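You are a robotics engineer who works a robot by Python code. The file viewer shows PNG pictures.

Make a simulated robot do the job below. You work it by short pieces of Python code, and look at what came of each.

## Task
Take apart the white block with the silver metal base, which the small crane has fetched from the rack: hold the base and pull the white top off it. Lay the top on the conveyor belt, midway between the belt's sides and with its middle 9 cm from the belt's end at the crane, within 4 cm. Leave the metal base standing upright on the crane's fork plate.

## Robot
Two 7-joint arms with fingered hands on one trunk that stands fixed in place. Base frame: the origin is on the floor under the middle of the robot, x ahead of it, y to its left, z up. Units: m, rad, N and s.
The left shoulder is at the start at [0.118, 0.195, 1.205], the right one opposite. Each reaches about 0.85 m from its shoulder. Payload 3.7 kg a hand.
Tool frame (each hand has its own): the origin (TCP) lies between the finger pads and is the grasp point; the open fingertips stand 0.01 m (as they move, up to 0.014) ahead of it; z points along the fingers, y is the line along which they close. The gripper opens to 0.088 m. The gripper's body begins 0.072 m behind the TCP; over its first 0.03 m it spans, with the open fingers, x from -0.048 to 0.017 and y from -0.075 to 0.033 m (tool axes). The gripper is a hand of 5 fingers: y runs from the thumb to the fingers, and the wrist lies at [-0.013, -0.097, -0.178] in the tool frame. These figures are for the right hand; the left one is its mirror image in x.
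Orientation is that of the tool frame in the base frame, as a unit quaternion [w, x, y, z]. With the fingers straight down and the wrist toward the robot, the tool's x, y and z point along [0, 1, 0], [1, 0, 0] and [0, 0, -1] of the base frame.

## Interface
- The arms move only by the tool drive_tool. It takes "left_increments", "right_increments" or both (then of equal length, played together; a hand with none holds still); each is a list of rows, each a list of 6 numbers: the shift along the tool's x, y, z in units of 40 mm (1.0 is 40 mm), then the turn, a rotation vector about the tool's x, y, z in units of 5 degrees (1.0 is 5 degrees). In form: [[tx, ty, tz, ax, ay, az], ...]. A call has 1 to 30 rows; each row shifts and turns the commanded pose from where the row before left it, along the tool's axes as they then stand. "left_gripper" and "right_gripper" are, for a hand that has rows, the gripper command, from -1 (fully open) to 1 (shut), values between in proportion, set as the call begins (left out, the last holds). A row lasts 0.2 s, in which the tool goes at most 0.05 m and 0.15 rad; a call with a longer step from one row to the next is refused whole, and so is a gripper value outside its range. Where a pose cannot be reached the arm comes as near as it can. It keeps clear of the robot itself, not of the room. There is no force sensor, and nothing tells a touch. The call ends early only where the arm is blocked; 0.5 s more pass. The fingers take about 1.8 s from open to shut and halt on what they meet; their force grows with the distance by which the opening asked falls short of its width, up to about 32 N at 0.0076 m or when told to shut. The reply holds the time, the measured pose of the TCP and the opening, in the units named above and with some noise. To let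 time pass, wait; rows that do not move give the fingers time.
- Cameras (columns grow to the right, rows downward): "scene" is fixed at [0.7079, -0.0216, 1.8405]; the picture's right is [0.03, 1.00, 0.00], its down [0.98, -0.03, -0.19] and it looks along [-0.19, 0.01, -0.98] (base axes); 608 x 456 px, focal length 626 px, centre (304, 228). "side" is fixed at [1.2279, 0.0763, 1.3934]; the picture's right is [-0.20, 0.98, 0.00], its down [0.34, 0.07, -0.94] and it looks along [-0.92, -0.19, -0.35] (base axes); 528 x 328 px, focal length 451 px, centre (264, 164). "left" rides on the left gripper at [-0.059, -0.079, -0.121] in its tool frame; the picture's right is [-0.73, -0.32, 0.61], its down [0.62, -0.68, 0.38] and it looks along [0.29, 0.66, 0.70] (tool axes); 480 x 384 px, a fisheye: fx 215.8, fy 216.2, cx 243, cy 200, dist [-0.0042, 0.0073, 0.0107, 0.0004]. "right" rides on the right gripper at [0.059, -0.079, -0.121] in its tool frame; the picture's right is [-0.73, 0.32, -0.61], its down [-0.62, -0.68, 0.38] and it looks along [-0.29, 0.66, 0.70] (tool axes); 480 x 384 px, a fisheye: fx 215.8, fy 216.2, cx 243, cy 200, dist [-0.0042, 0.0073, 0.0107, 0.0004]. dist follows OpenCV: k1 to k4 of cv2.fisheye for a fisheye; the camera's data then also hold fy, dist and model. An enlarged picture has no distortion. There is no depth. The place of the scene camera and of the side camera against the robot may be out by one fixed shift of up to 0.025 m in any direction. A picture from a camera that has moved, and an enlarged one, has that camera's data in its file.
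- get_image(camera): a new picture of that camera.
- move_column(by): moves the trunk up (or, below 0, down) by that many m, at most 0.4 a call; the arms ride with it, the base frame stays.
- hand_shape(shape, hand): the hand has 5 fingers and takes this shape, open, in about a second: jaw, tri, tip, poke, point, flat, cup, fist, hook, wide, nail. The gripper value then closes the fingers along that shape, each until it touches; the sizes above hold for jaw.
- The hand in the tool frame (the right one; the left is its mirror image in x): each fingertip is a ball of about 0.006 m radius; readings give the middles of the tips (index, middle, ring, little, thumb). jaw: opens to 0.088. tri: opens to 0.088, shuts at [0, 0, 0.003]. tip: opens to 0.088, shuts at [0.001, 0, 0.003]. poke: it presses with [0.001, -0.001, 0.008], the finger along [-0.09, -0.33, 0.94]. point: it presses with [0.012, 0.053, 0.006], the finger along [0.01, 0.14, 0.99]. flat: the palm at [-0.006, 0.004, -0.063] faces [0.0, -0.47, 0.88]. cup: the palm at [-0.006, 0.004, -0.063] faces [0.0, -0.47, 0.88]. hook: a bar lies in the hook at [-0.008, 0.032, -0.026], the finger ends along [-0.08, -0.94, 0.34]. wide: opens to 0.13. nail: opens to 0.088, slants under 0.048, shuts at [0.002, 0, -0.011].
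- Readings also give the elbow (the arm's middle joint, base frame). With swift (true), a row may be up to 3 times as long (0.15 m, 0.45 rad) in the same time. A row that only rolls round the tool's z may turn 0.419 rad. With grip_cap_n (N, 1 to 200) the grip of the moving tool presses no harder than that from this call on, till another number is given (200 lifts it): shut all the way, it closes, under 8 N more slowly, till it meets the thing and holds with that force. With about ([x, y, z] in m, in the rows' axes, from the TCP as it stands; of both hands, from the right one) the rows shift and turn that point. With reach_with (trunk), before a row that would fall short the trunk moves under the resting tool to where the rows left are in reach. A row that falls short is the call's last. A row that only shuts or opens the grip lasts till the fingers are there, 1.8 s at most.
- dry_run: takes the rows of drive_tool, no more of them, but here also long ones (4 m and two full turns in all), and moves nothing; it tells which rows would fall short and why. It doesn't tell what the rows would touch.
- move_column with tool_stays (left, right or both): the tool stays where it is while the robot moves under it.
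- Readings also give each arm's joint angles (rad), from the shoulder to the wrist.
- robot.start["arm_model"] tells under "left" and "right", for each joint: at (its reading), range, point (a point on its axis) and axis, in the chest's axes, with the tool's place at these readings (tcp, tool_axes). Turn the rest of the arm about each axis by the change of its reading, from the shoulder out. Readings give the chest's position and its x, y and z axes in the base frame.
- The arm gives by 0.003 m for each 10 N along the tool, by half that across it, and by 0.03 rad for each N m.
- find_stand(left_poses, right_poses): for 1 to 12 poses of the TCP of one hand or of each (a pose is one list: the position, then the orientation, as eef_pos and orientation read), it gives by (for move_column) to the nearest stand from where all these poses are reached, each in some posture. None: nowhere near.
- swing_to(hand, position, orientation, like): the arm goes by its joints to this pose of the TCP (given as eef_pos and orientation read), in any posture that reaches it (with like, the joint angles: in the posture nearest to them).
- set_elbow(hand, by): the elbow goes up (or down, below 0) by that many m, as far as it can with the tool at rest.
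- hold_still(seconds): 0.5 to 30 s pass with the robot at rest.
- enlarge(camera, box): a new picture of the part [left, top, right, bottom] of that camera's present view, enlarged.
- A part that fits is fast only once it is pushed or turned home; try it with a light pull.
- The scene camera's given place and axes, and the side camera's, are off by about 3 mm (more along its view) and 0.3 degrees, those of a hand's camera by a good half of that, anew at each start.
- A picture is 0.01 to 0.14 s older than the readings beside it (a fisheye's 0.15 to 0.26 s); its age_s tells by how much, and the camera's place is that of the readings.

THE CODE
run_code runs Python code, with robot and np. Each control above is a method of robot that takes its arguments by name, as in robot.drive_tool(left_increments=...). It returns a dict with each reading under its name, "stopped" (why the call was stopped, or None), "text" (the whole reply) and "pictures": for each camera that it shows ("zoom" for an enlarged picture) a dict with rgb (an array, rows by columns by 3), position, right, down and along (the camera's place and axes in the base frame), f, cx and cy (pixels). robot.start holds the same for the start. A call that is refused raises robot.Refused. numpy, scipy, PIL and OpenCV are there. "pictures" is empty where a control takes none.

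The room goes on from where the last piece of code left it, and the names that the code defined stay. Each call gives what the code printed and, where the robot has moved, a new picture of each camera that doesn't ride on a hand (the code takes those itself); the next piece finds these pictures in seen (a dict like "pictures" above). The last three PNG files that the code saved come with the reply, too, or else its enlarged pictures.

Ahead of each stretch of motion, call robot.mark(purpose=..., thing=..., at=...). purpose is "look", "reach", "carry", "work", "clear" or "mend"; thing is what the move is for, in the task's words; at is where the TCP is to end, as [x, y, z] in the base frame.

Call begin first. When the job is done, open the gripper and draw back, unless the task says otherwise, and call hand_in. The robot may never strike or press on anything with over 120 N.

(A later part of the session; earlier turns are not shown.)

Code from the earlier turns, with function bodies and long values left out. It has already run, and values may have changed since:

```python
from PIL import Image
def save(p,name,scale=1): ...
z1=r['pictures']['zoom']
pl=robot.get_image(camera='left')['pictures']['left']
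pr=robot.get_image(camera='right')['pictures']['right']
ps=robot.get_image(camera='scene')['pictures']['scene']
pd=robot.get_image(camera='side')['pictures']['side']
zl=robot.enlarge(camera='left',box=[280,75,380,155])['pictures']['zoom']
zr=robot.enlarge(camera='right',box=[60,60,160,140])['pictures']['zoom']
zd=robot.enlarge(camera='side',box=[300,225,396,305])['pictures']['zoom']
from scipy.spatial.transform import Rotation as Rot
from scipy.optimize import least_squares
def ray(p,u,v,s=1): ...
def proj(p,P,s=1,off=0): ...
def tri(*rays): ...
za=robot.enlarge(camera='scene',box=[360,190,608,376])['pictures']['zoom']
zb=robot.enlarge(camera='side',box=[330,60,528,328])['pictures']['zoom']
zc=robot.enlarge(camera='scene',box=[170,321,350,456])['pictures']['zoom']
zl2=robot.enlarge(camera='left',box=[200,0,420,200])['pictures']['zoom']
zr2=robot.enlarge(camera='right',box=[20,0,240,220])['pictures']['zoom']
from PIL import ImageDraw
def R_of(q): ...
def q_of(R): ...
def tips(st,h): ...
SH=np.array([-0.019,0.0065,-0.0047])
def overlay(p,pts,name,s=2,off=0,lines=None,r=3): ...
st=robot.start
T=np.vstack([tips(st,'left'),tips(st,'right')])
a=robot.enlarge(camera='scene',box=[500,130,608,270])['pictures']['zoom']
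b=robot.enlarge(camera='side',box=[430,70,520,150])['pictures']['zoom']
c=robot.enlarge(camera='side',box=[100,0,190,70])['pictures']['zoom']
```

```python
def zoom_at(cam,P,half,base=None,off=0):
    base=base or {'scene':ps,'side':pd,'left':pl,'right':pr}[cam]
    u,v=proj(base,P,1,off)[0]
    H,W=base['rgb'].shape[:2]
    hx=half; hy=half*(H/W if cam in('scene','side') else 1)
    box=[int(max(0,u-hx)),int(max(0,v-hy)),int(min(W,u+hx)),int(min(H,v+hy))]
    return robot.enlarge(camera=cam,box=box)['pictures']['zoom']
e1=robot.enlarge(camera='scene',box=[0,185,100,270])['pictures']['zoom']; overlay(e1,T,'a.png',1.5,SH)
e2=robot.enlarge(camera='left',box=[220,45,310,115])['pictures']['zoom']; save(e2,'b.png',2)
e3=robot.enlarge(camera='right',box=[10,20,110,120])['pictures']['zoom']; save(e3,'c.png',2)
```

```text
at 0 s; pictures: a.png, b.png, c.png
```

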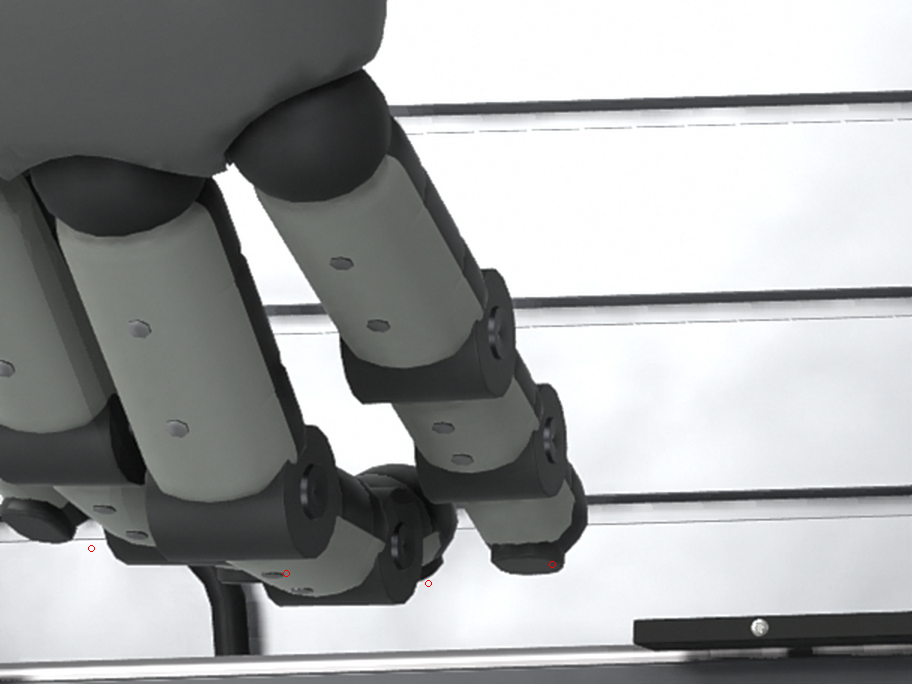

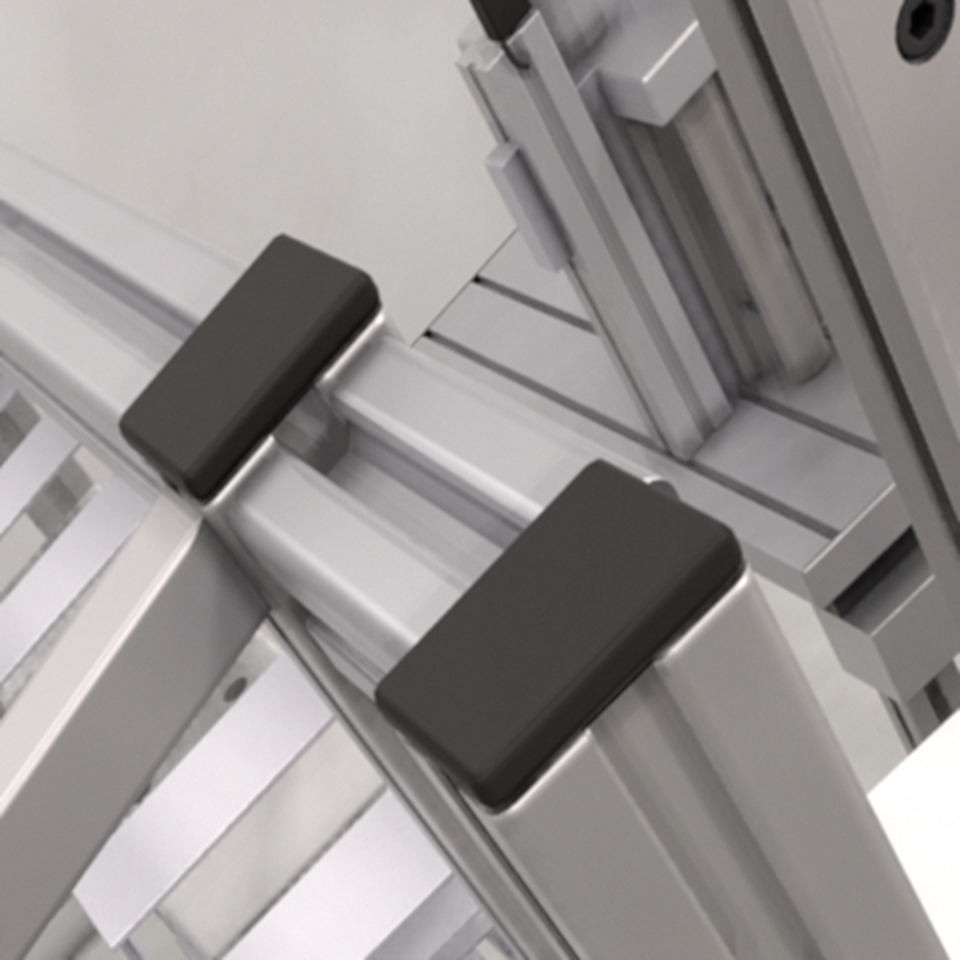

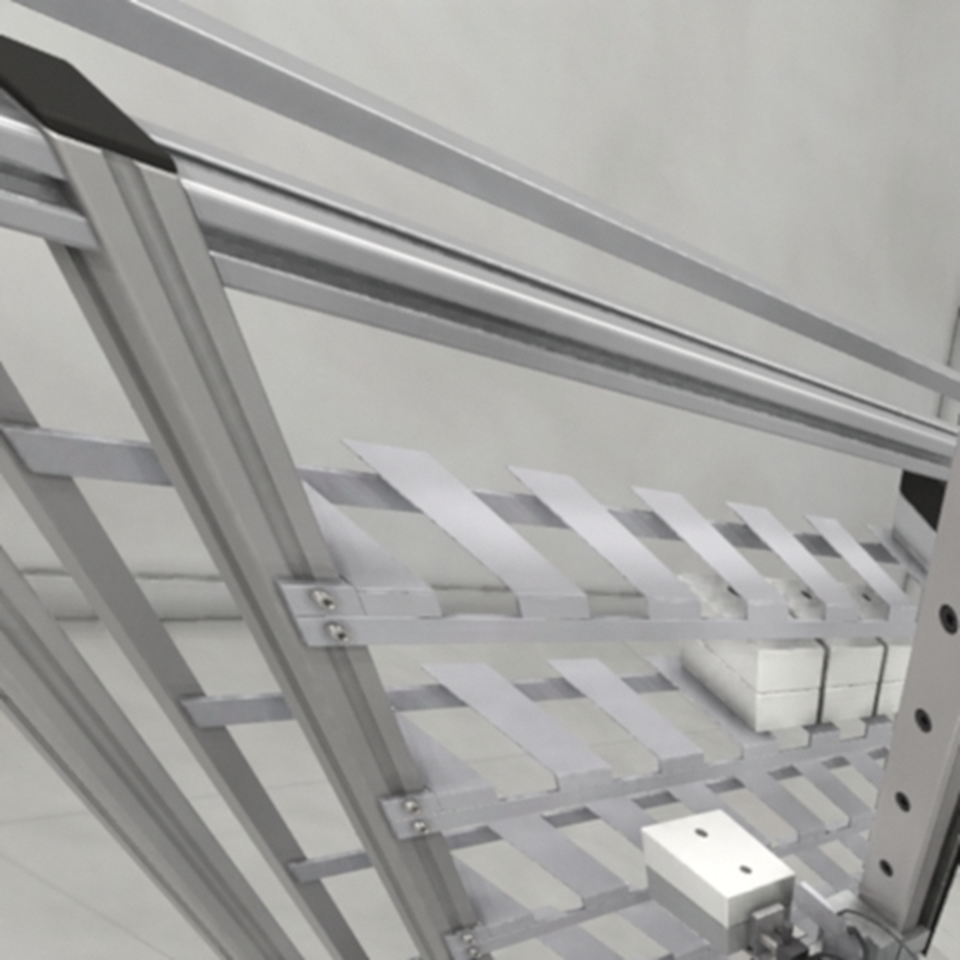

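```python
# observations: name -> list of (cam, pic, u, v, scale, sigma_px_in_scaled)
O={
'holeA':[('scene',z1,308,239,1,2),('side',zd,393,161,2,3),('left',zl,250,365,1.5,2),('right',zr,411,409,1.5,2)],
'holeB':[('scene',z1,401,236,1,2),('side',zd,576,180,2,3),('right',zr,352,361,1.5,2)],
'near_r':[('scene',z1,266,151,1,3),('side',zd,331,78,2,4),('left',zl,337,369,1.5,3),('right',zr,388,448,1.5,3)],
'far_r':[('scene',z1,274,329,1,3),('side',zd,306,243,2,4),('left',zl,234,311,1.5,3),('right',zr,477,414,1.5,3)],
'near_l':[('scene',z1,434,147,1,3),('side',zd,650,108,2,4),('right',zr,273,355,1.5,3)],
'far_l':[('scene',z1,444,323,1,3),('side',zd,649,278,2,4),('right',zr,377,330,1.5,3)],
'cap1':[('scene',za,445,109,1.6,3),('left',e2,553,618,2,6),('side',b,10,92,2,15)],
'cap2':[('scene',za,453,374,1.6,3),('left',e2,247,355,2,5),('side',b,18,142,2,15)],
'scr1':[('scene',za,309,409,1.6,4),('right',e3,323,599,2,4),('side',zb,884,289,2.5,3)],
'scr2':[('scene',za,254,433,1.6,4),('right',e3,411,805,2,4),('side',zb,866,452,2.5,3),('side',zd,754,262,2,5)],
'mh5':[('left',zl,268,80,1.5,2),('right',zr,597,407,1.5,2),('scene',zc,897,617,1.6,4)],
'mh4':[('left',zl2,261,486,2,2),('right',zr,620,319,1.5,2),('scene',zc,909,651,1.6,4)],
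'mh3':[('left',zl2,234,408,2,2),('right',zr,646,212,1.5,2),('scene',zc,923,690,1.6,4)],
'mh2':[('left',zl2,198,304,2,2),('right',zr,680,77,1.5,2)],
'mh1':[('left',zl2,150,162,2,2),('right',zr2,726,361,2,2)],
'frame':[('scene',za,675,305,1.6,3),('side',b,385,160,2,5)],
}
TL=tips(st,'left');TR=tips(st,'right')
K=[(TL[0],'side',b,453,497,2,8),(TL[1],'side',b,545,515,2,10),(TL[3],'side',b,750,398,2,8),
   (TR[0],'side',c,563,540,2,8),(TR[1],'side',c,472,550,2,10),(TR[2],'side',c,385,522,2,10),(TR[3],'side',c,292,408,2,10),
   (TL[0],'scene',a,712,775,2,10),(TL[4],'scene',a,682,137,2,10),(TR[0],'scene',e1,535,510,1.5,12),(TR[1],'scene',e1,395,515,1.5,15)]
cams=['scene','side','left','right']
def corr(p,cam,x):
    i=cams.index(cam); dp=x[3+6*i:6+6*i]; dr=Rot.from_rotvec(x[6+6*i:9+6*i]).as_matrix()
    q=dict(p); q['position']=np.array(p['position'])+dp+(x[:3] if i<2 else 0)
    for k in('right','down','along'): q[k]=dr@np.array(p[k])
    return q
def BA(O,K):
    names=list(O)
    P0=[tri(*[(lambda r:(r[0]+(SH if o[0] in('scene','side') else 0),r[1]))(ray(o[1],o[2],o[3],o[4])) for o in O[n]])[0] for n in names]
    def res(x):
        r=list(x[:3]/0.02)
        for i in range(4):
            r+=list(x[3+6*i:6+6*i]/(0.002 if i<2 else 0.0012))+list(x[6+6*i:9+6*i]/(0.0035 if i<2 else 0.003))
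        for j,n in enumerate(names):
            for cam,p,u,v,s,sg in O[n]: r+=list((proj(corr(p,cam,x),x[27+3*j:30+3*j],s)[0]-[u,v])/sg)
        for P,cam,p,u,v,s,sg in K: r+=list((proj(corr(p,cam,x),P,s)[0]-[u,v])/sg)
        return np.array(r)
    x0=np.concatenate([SH,np.zeros(24)]+P0)
    s=least_squares(res,x0,loss='soft_l1',x_scale=0.001)
    return s,names
s,names=BA(O,K); X=s.x[:27]
print(X[:3]);print(X[3:].reshape(4,6))
for j,n in enumerate(names): print(n,s.x[27+3*j:30+3*j])
print(np.round(s.fun,1))
```

```text
[-0.0089  0.0085 -0.0061]
[[-0.0014  0.0002 -0.0004  0.0002  0.0045 -0.001 ]
 [ 0.0013 -0.0001  0.0003 -0.0014  0.0008 -0.0008]
 [ 0.0024  0.0028 -0.      0.0009 -0.0014  0.0023]
 [ 0.0006 -0.0009 -0.0001 -0.0017 -0.0012 -0.001 ]]
holeA [0.743  0.0676 1.1106]
holeB [0.743  0.0937 1.1105]
near_r [0.7188 0.0568 1.1097]
far_r [0.7669 0.0571 1.1099]
near_l [0.7191 0.1042 1.1101]
far_l [0.7667 0.1042 1.1101]
cap1 [0.5847 0.1424 1.2829]
cap2 [0.6455 0.1393 1.2834]
scr1 [0.6448 0.1266 1.1963]
scr2 [0.6449 0.1259 1.1168]
mh5 [0.7857 0.0181 1.1464]
mh4 [0.7857 0.0179 1.1925]
mh3 [0.7856 0.018  1.2379]
mh2 [0.7848 0.0181 1.2838]
mh1 [0.7844 0.0181 1.3293]
frame [0.631  0.1923 1.28  ]
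[ -0.4   0.4  -0.3  -0.7   0.1  -0.2   0.    1.3  -0.3   0.6  -0.1   0.1  -0.4   0.2  -0.2   2.    2.3  -0.    0.3  -0.5   0.8   0.5  -0.8  -0.
  -0.6  -0.4  -0.3   0.1  -0.   -0.1   0.1  -0.1  -0.2  -0.3   0.2   0.1   0.   -0.3   0.1  -0.2  -0.2  -0.3   0.2   0.    0.1   0.   -0.2  -0.8
  -0.1   0.1  -0.2  -0.1   0.1  -0.3  -0.1   0.    0.1  -0.3   0.2  -0.1   0.1  -0.5  -0.3  -0.1  -0.1   0.    0.1   0.1  -0.2  -0.5   0.   -0.1
   0.1   0.5  -0.9  -0.3  -0.   -0.1   0.    0.7   0.1   1.   -0.5   0.6   0.6   0.2  -0.7  -0.4  -0.3   1.4   1.9   0.1   1.3   6.5 -79.   -0.1
  -0.1  -0.1   0.1  -0.   -0.   -0.2   0.1   0.   -0.   -0.1  -0.1  -0.1   0.2   0.5  -0.    0.2  -0.3   0.4   0.2   0.1  -0.2   0.3   0.1   0.2
  -0.3   0.4   0.   -0.4   0.1   0.1   0.2  -0.2  -0.4  -0.1   1.1  -1.1  -0.5  -0.3  -0.6   0.2   0.    0.7   0.6   0.5   0.3   0.8   1.3  -0.6
  -0.3   0.6   0.8]
at 0 s; pictures: none, as the robot has not moved
```

```python
O['scr2']=O['scr2'][:3]
s,names=BA(O,K); X=s.x[:27]
print(X[:3]);print(X[3:].reshape(4,6))
PT={n:s.x[27+3*j:30+3*j] for j,n in enumerate(names)}
for n in names: print(n,PT[n])
def cr(cam,p,u,v,s=1): return ray(corr(p,cam,X),u,v,s)
def onplane(r,ax,val):
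    o,d=r; return o+d*(val-o[ax])/d[ax]
xf=PT['far_r'][0]+0.0005
print('seam',onplane(cr('side',zd,301,388,2),0,xf),onplane(cr('side',zd,636,425,2),0,xf))
print('bottom',onplane(cr('side',zd,295,523,2),0,xf),onplane(cr('side',zd,628,562,2),0,xf))
def T_(n,*rs): P,e=tri(*rs); print(n,P,np.round(max(e),4)); return P
T_('pusher far top -y',cr('side',zd,271,284,2),cr('scene',z1,246,272),cr('right',zr,461,462,1.5))
T_('pusher near top -y',cr('side',zd,283,214,2),cr('scene',z1,243,203),cr('right',zr,425,473,1.5))
T_('bracket tip',cr('side',zd,207,64,2),cr('scene',z1,215,277),cr('left',zl,300,236,1.5),cr('right',zr,487,428,1.5))
T_('knob top',cr('side',zd,132,28,2),cr('scene',z1,161,179),cr('left',zl,413,247,1.5),cr('right',zr,467,483,1.5))
T_('sensor red',cr('side',zd,174,243,2),cr('scene',z1,181,179),cr('left',zl,416,367,1.5))
T_('carriage blk +y far top',cr('side',zd,152,277,2),cr('scene',z1,205,396))
T_('carriage blk +y near top',cr('side',zd,167,208,2),cr('scene',z1,201,318),cr('left',zl,260,232,1.5))
T_('fitting',cr('scene',zc,632,230,1.6),cr('left',zl,676,42,1.5),cr('right',zr,568,597,1.5))
T_('black sensor fitting',cr('scene',zc,848,292,1.6),cr('left',zl,477,245,1.5),cr('right',zr,497,532,1.5))
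T_('slide corner low',cr('left',zl,448,393,1.5),cr('scene',z1,163,178))
```

```text
[-0.009   0.0086 -0.006 ]
[[-0.0014  0.0001 -0.0003  0.0003  0.0045 -0.0012]
 [ 0.0012  0.      0.0003 -0.0016  0.0006 -0.0004]
 [ 0.0025  0.0029 -0.      0.0008 -0.0015  0.0022]
 [ 0.0006 -0.0009  0.     -0.0014 -0.001  -0.0013]]
holeA [0.743  0.0677 1.1106]
holeB [0.743  0.0938 1.1105]
near_r [0.7189 0.0568 1.1097]
far_r [0.7669 0.0571 1.11  ]
near_l [0.7191 0.1043 1.1102]
far_l [0.7668 0.1043 1.1102]
cap1 [0.5848 0.1425 1.2829]
cap2 [0.6455 0.1394 1.2834]
scr1 [0.6449 0.1267 1.1964]
scr2 [0.6451 0.1263 1.1194]
mh5 [0.7857 0.0182 1.1464]
mh4 [0.7857 0.0179 1.1926]
mh3 [0.7856 0.0181 1.2379]
mh2 [0.7849 0.0181 1.2838]
mh1 [0.7845 0.0181 1.3293]
frame [0.6311 0.1924 1.28  ]
seam [0.7674 0.0575 1.0866] [0.7674 0.1041 1.0868]
bottom [0.7674 0.0576 1.0638] [0.7674 0.1047 1.064 ]
pusher far top -y [0.7526 0.0513 1.0935] 0.0003
pusher near top -y [0.7335 0.0515 1.0942] 0.0003
bracket tip [0.7505 0.0401 1.1267] 0.001
knob top [0.7252 0.0267 1.1184] 0.0002
sensor red [0.7263 0.0343 1.0825] 0.0006
carriage blk +y far top [0.7841 0.0372 1.1125] 0.0003
carriage blk +y near top [0.768  0.0381 1.1177] 0.0055
fitting [ 0.7108 -0.033   1.1223] 0.0019
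black sensor fitting [0.7254 0.0117 1.104 ] 0.0007
slide corner low [0.7262 0.029  1.0656] 0.0015
at 0 s; pictures: none, as the robot has not moved
```

```python
robot.mark(purpose='reach',thing='white top',at=[0.743,0.083,1.10])
st=robot.hand_shape(shape='tri',hand='right')
print(st['text'])
a=robot.enlarge(camera='side',box=[85,0,205,75])['pictures']['zoom']; overlay(corr(a,'side',X),tips(st,'right'),'a.png',2)
b2=robot.enlarge(camera='scene',box=[0,100,170,270])['pictures']['zoom']; overlay(corr(b2,'scene',X),tips(st,'right'),'b.png',1.6)
p=robot.get_image(camera='right')['pictures']['right']; overlay(p,tips(st,'right'),'c.png',2)
```

```text
time_s: 0.9
left_eef_pos: [0.5566, 0.2204, 1.2229]
left_orientation: [0.001, 0.707, 0.707, 0.0]
left_width: 0.0879
left_shape: jaw
left_fingertips: [[-0.0054, 0.0491, 0.0018], [0.0081, 0.0499, 0.0028], [0.0235, 0.0503, -0.0002], [0.0365, 0.0478, -0.0154], [-0.0001, -0.0502, 0.001]]
left_joint angles: [1.588, 0.805, -0.609, 2.011, 1.138, -2.011, 0.827]
left_elbow: [0.3617, 0.4226, 1.1762]
right_eef_pos: [0.5573, -0.2181, 1.3082]
right_orientation: [0.0, 0.708, 0.706, 0.0]
right_width: 0.0864
right_shape: tri
right_fingertips: [[0.0068, 0.0488, 0.002], [-0.0074, 0.0495, 0.0026], [-0.0215, -0.007, -0.0431], [-0.0312, -0.0072, -0.0464], [-0.0001, -0.0509, 0.0013]]
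right_joint angles: [1.939, 0.794, -0.81, 1.81, -1.848, 2.005, -2.323]
right_elbow: [0.3624, -0.417, 1.262]
trunk travel left (down, up): [-0.225, 0.19]
chest position: [0.0998, -0.0008, 1.2097]
chest axes: [[0.9732, 0.0, -0.2299], [0.0, 1.0, 0.0], [0.2299, 0.0, 0.9732]]
at 1 s; pictures: scene, side, a.png, b.png, c.png
```

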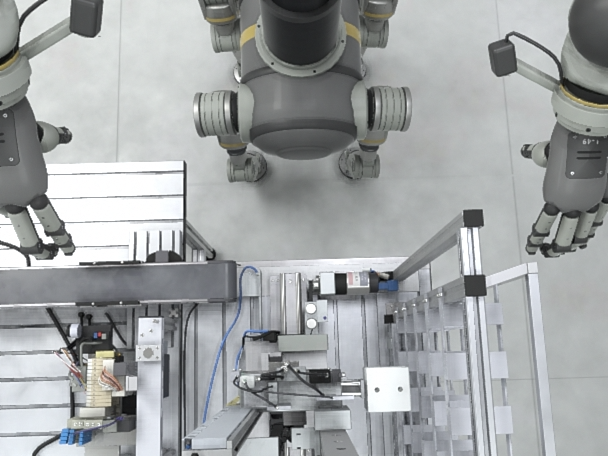

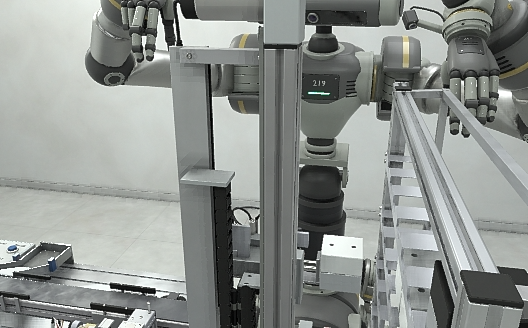

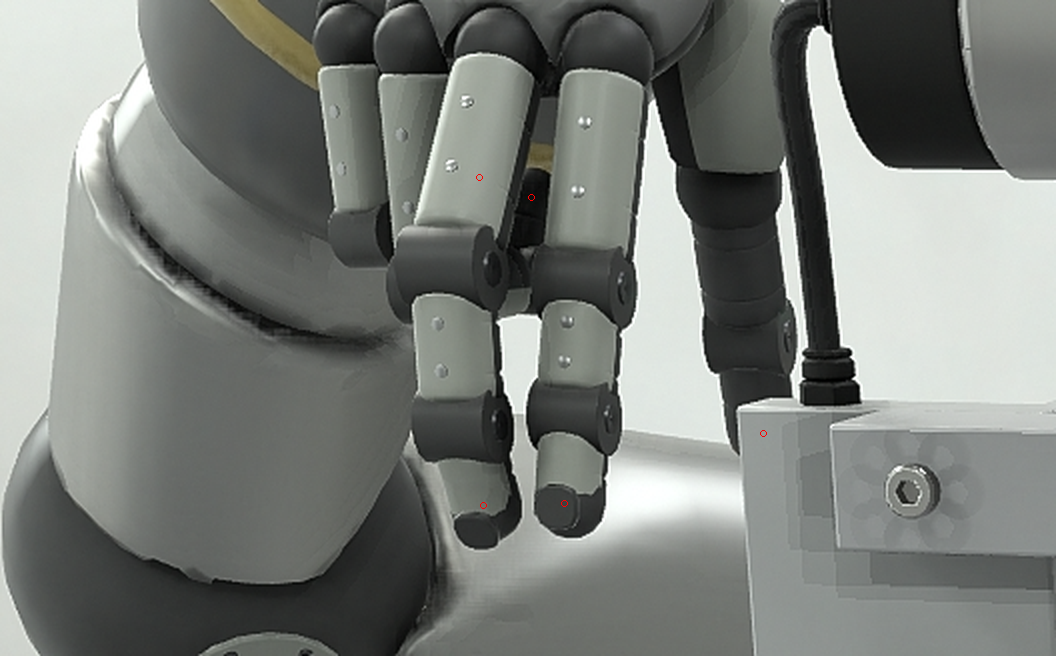

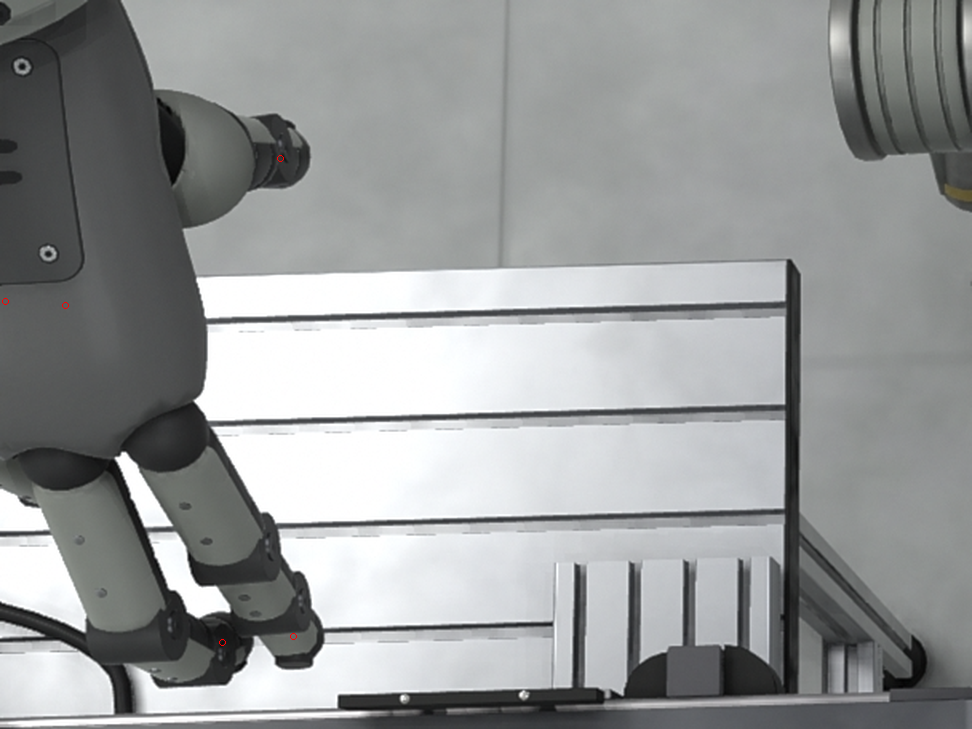

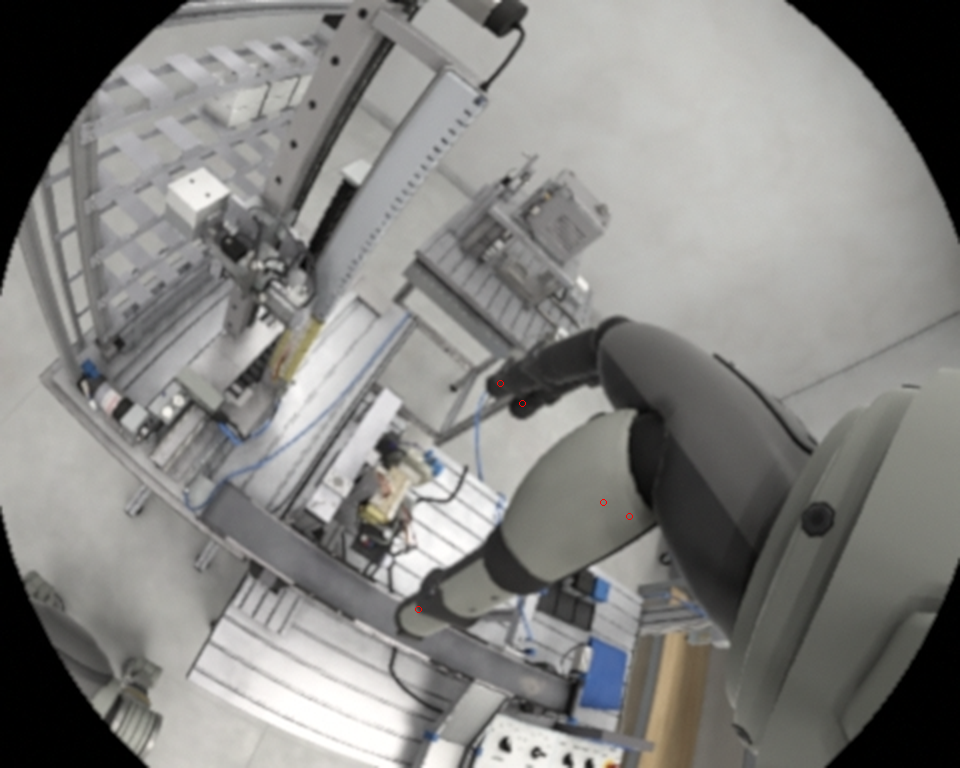

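```python
Rr=R_of(st['right_orientation']); Pr=np.array(st['right_eef_pos'])
for n,(u1,v1,u2,v2) in dict(iPIP=(625,288,270,550),iDIP=(611,418,302,602),mPIP=(492,267,173,625),mDIP=(502,427,216,655),iMCP=(608,50,165,435),mMCP=(495,45,62,450),tIP=(787,340,283,150),itip=(570,503,295,638),mtip=(487,512,222,643)).items():
    P,e=tri(cr('side',a,u1,v1,2),cr('scene',b2,u2,v2,1.6)); print(n,Rr.T@(P-Pr),round(e[0],4))
for n,(u,v,y) in dict(lPIP=(358,238,0.015),rPIP=(420,280,0.022),lMCP=(345,35,0.012),rMCP=(408,40,0.02)).items():
    print(n,Rr.T@(onplane(cr('side',a,u,v,2),0,Pr[0]+y)-Pr))
f1=robot.enlarge(camera='scene',box=[130,240,260,330])['pictures']['zoom']; save(f1,'a.png',1.6)
f2=robot.enlarge(camera='right',box=[85,230,185,320])['pictures']['zoom']; save(f2,'b.png',2)
f3=robot.enlarge(camera='side',box=[0,240,200,328])['pictures']['zoom']; save(f3,'c.png',2)
```

```text
iPIP [ 0.0149  0.0379 -0.0316] 0.0005
iDIP [ 0.0136  0.0443 -0.0115] 0.0004
mPIP [-0.0009  0.0524 -0.0357] 0.0004
mDIP [-0.0019  0.0539 -0.0109] 0.0012
iMCP [ 0.0094  0.0245 -0.0681] 0.0002
mMCP [-0.0087  0.027  -0.0687] 0.0003
tIP [ 0.0074 -0.0463 -0.0162] 0.0003
itip [0.0075 0.0491 0.0018] 0.0003
mtip [-0.0075  0.0493  0.0035] 0.0004
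lPIP [-0.0436  0.0151 -0.0374]
rPIP [-0.0292  0.0221 -0.0311]
lMCP [-0.0437  0.0121 -0.0701]
rMCP [-0.0281  0.0201 -0.0695]
at 1 s; pictures: a.png, b.png, c.png
```

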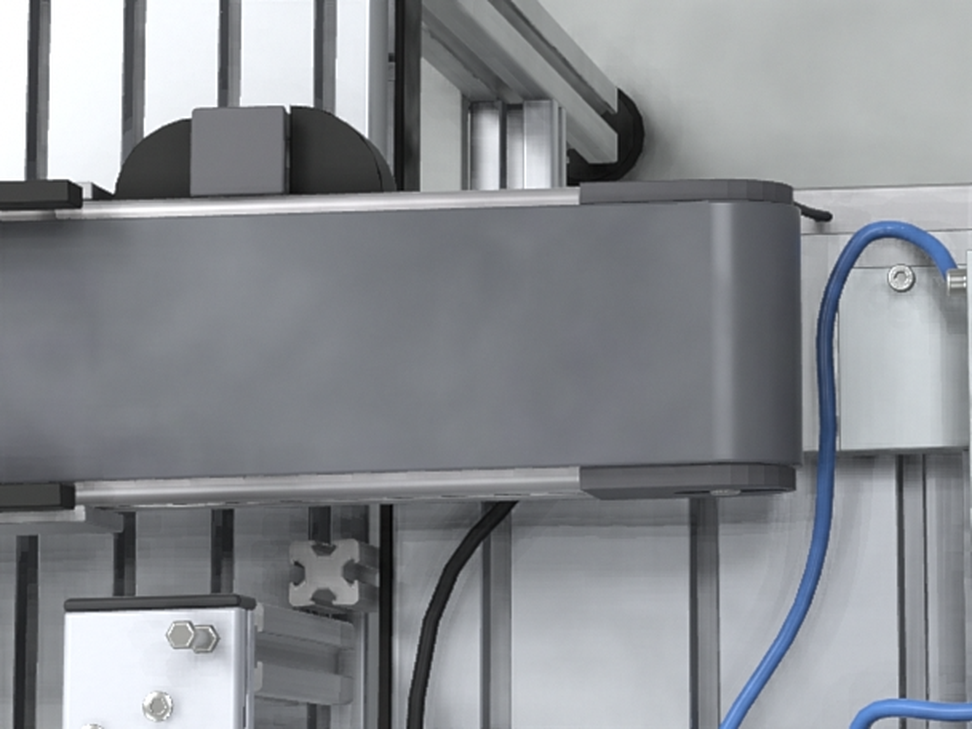

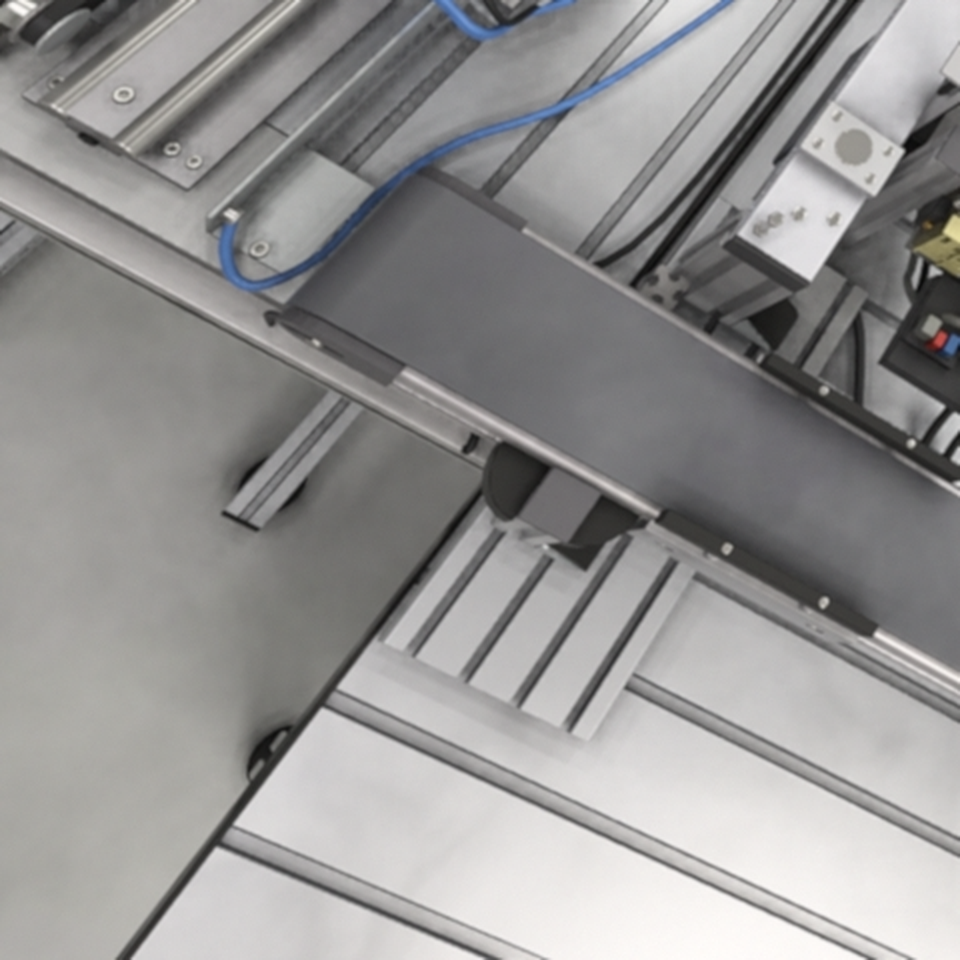

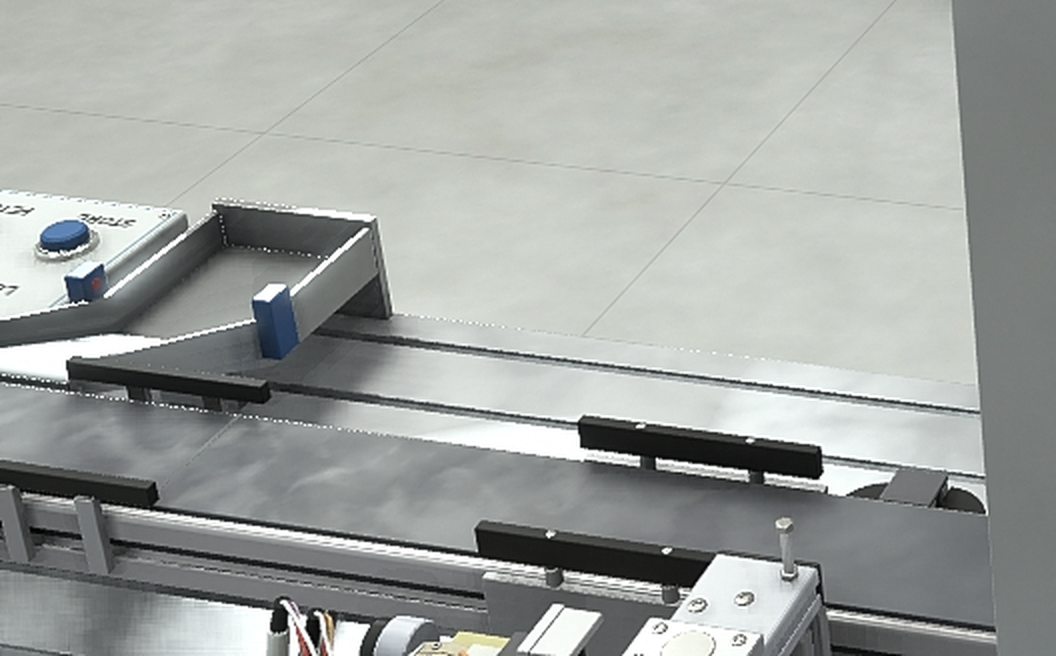

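```python
A1=T_('near belt edge@cap',cr('scene',f1,580,205,1.6),cr('right',f2,404,366,2))
A2=T_('far belt edge@cap',cr('scene',f1,580,466,1.6),cr('right',f2,523,232,2))
print('end',onplane(cr('scene',f1,800,330,1.6),2,0.5*(A1[2]+A2[2])-0.012))
T_('guide near end top',cr('scene',f1,72,192,1.6),cr('right',f2,660,516,2),cr('side',f3,818,448,2))
T_('bolt top',cr('scene',f1,180,634,1.6),cr('side',f3,784,522,2))
T_('plate corner',cr('scene',f1,245,606,1.6),cr('side',f3,816,566,2),cr('right',f2,738,238,2))
T_('motor box',cr('scene',f1,240,150,1.6),cr('side',f3,918,486,2),cr('right',f2,560,500,2))
T_('table screw',cr('scene',f1,901,277,1.6),cr('right',f2,260,248,2))
zb_=0.5*(A1[2]+A2[2])
for u,v in [(0,222),(300,212),(580,205),(710,202),(0,478),(300,472),(580,466),(710,464)]: print(onplane(cr('scene',f1,u,v,1.6),2,zb_))
for u,v in [(600,462),(985,514),(200,510),(985,618)]: print('side',onplane(cr('side',f3,u,v,2),2,zb_))
# rack bars
for n,(u,v) in dict(b1a=(275,580),b1b=(302,647),b2a=(380,798),b2b=(397,838),b3a=(445,932),t1a=(522,598),t1b=(583,595),t1c=(588,617),b1bot=(560,642),t2a=(555,775),t2b=(607,768),b2top=(610,785),b2bot=(610,803)).items():
    print(n,onplane(cr('right',e3,u,v,2),1,0.128))
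T_('green box',cr('scene',zc,590,160,1.6),cr('right',zr2,600,893,2),cr('left',zl2,475,752,2))
T_('duct top',cr('scene',zc,120,690,1.6),cr('right',zr2,895,543,2))
T_('cable top',cr('scene',zc,345,335,1.6),cr('left',zl2,478,441,2))
```

```text
near belt edge@cap [ 0.5576 -0.1628  0.8447] 0.0004
far belt edge@cap [ 0.6136 -0.1632  0.8476] 0.0013
end [ 0.5843 -0.117   0.8342]
guide near end top [ 0.5536 -0.2662  0.8655] 0.0014
bolt top [ 0.649  -0.2307  0.9108] 0.0003
plate corner [ 0.6421 -0.2251  0.8891] 0.0025
motor box [ 0.5441 -0.2346  0.8475] 0.0009
table screw [ 0.5717 -0.0973  0.8164] 0.0007
[ 0.5577 -0.2853  0.8462]
[ 0.5574 -0.2217  0.8462]
[ 0.5577 -0.1622  0.8462]
[ 0.5578 -0.1346  0.8462]
[ 0.6119 -0.284   0.8462]
[ 0.6125 -0.221   0.8462]
[ 0.613  -0.1622  0.8462]
[ 0.6133 -0.1349  0.8462]
side [ 0.5527 -0.3564  0.8462]
side [ 0.5528 -0.205   0.8462]
side [ 0.6078 -0.4836  0.8462]
side [ 0.6054 -0.1849  0.8462]
b1a [0.636  0.128  1.2011]
b1b [0.6349 0.128  1.1815]
b2a [0.6369 0.128  1.124 ]
b2b [0.6364 0.128  1.1046]
b3a [0.6379 0.128  1.0479]
t1a [0.7044 0.128  1.1981]
t1b [0.7277 0.128  1.1999]
t1c [0.7285 0.128  1.1916]
b1bot [0.7155 0.128  1.1818]
t2a [0.7026 0.128  1.1219]
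t2b [0.7273 0.128  1.1213]
b2top [0.7275 0.128  1.1115]
b2bot [0.7262 0.128  1.101 ]
green box [ 0.6937 -0.0476  0.8746] 0.0038
duct top [ 0.7678 -0.1001  1.3403] 0.0011
cable top [ 0.7326 -0.0869  1.1351] 0.0041
at 1 s; pictures: none, as the robot has not moved
```

```python
Rl=R_of(st['left_orientation']); Pl=np.array(st['left_eef_pos'])
P,e=tri(cr('scene',ps,1005,115,2),cr('side',pd,943,43,2.3)); print('cam housing',Rl.T@(P-Pl),e)
g1=robot.enlarge(camera='scene',box=[325,362,405,422])['pictures']['zoom']; save(g1,'a.png',1.8)
g2=robot.enlarge(camera='left',box=[312,85,362,135])['pictures']['zoom']; save(g2,'b.png',2)
g3=robot.enlarge(camera='right',box=[85,88,135,138])['pictures']['zoom']; save(g3,'c.png',2)
```

```text
cam housing [-0.0643 -0.0901 -0.1338] [np.float64(0.0002614343609276419), np.float64(0.0002614343609276634)]
at 1 s; pictures: a.png, b.png, c.png
```

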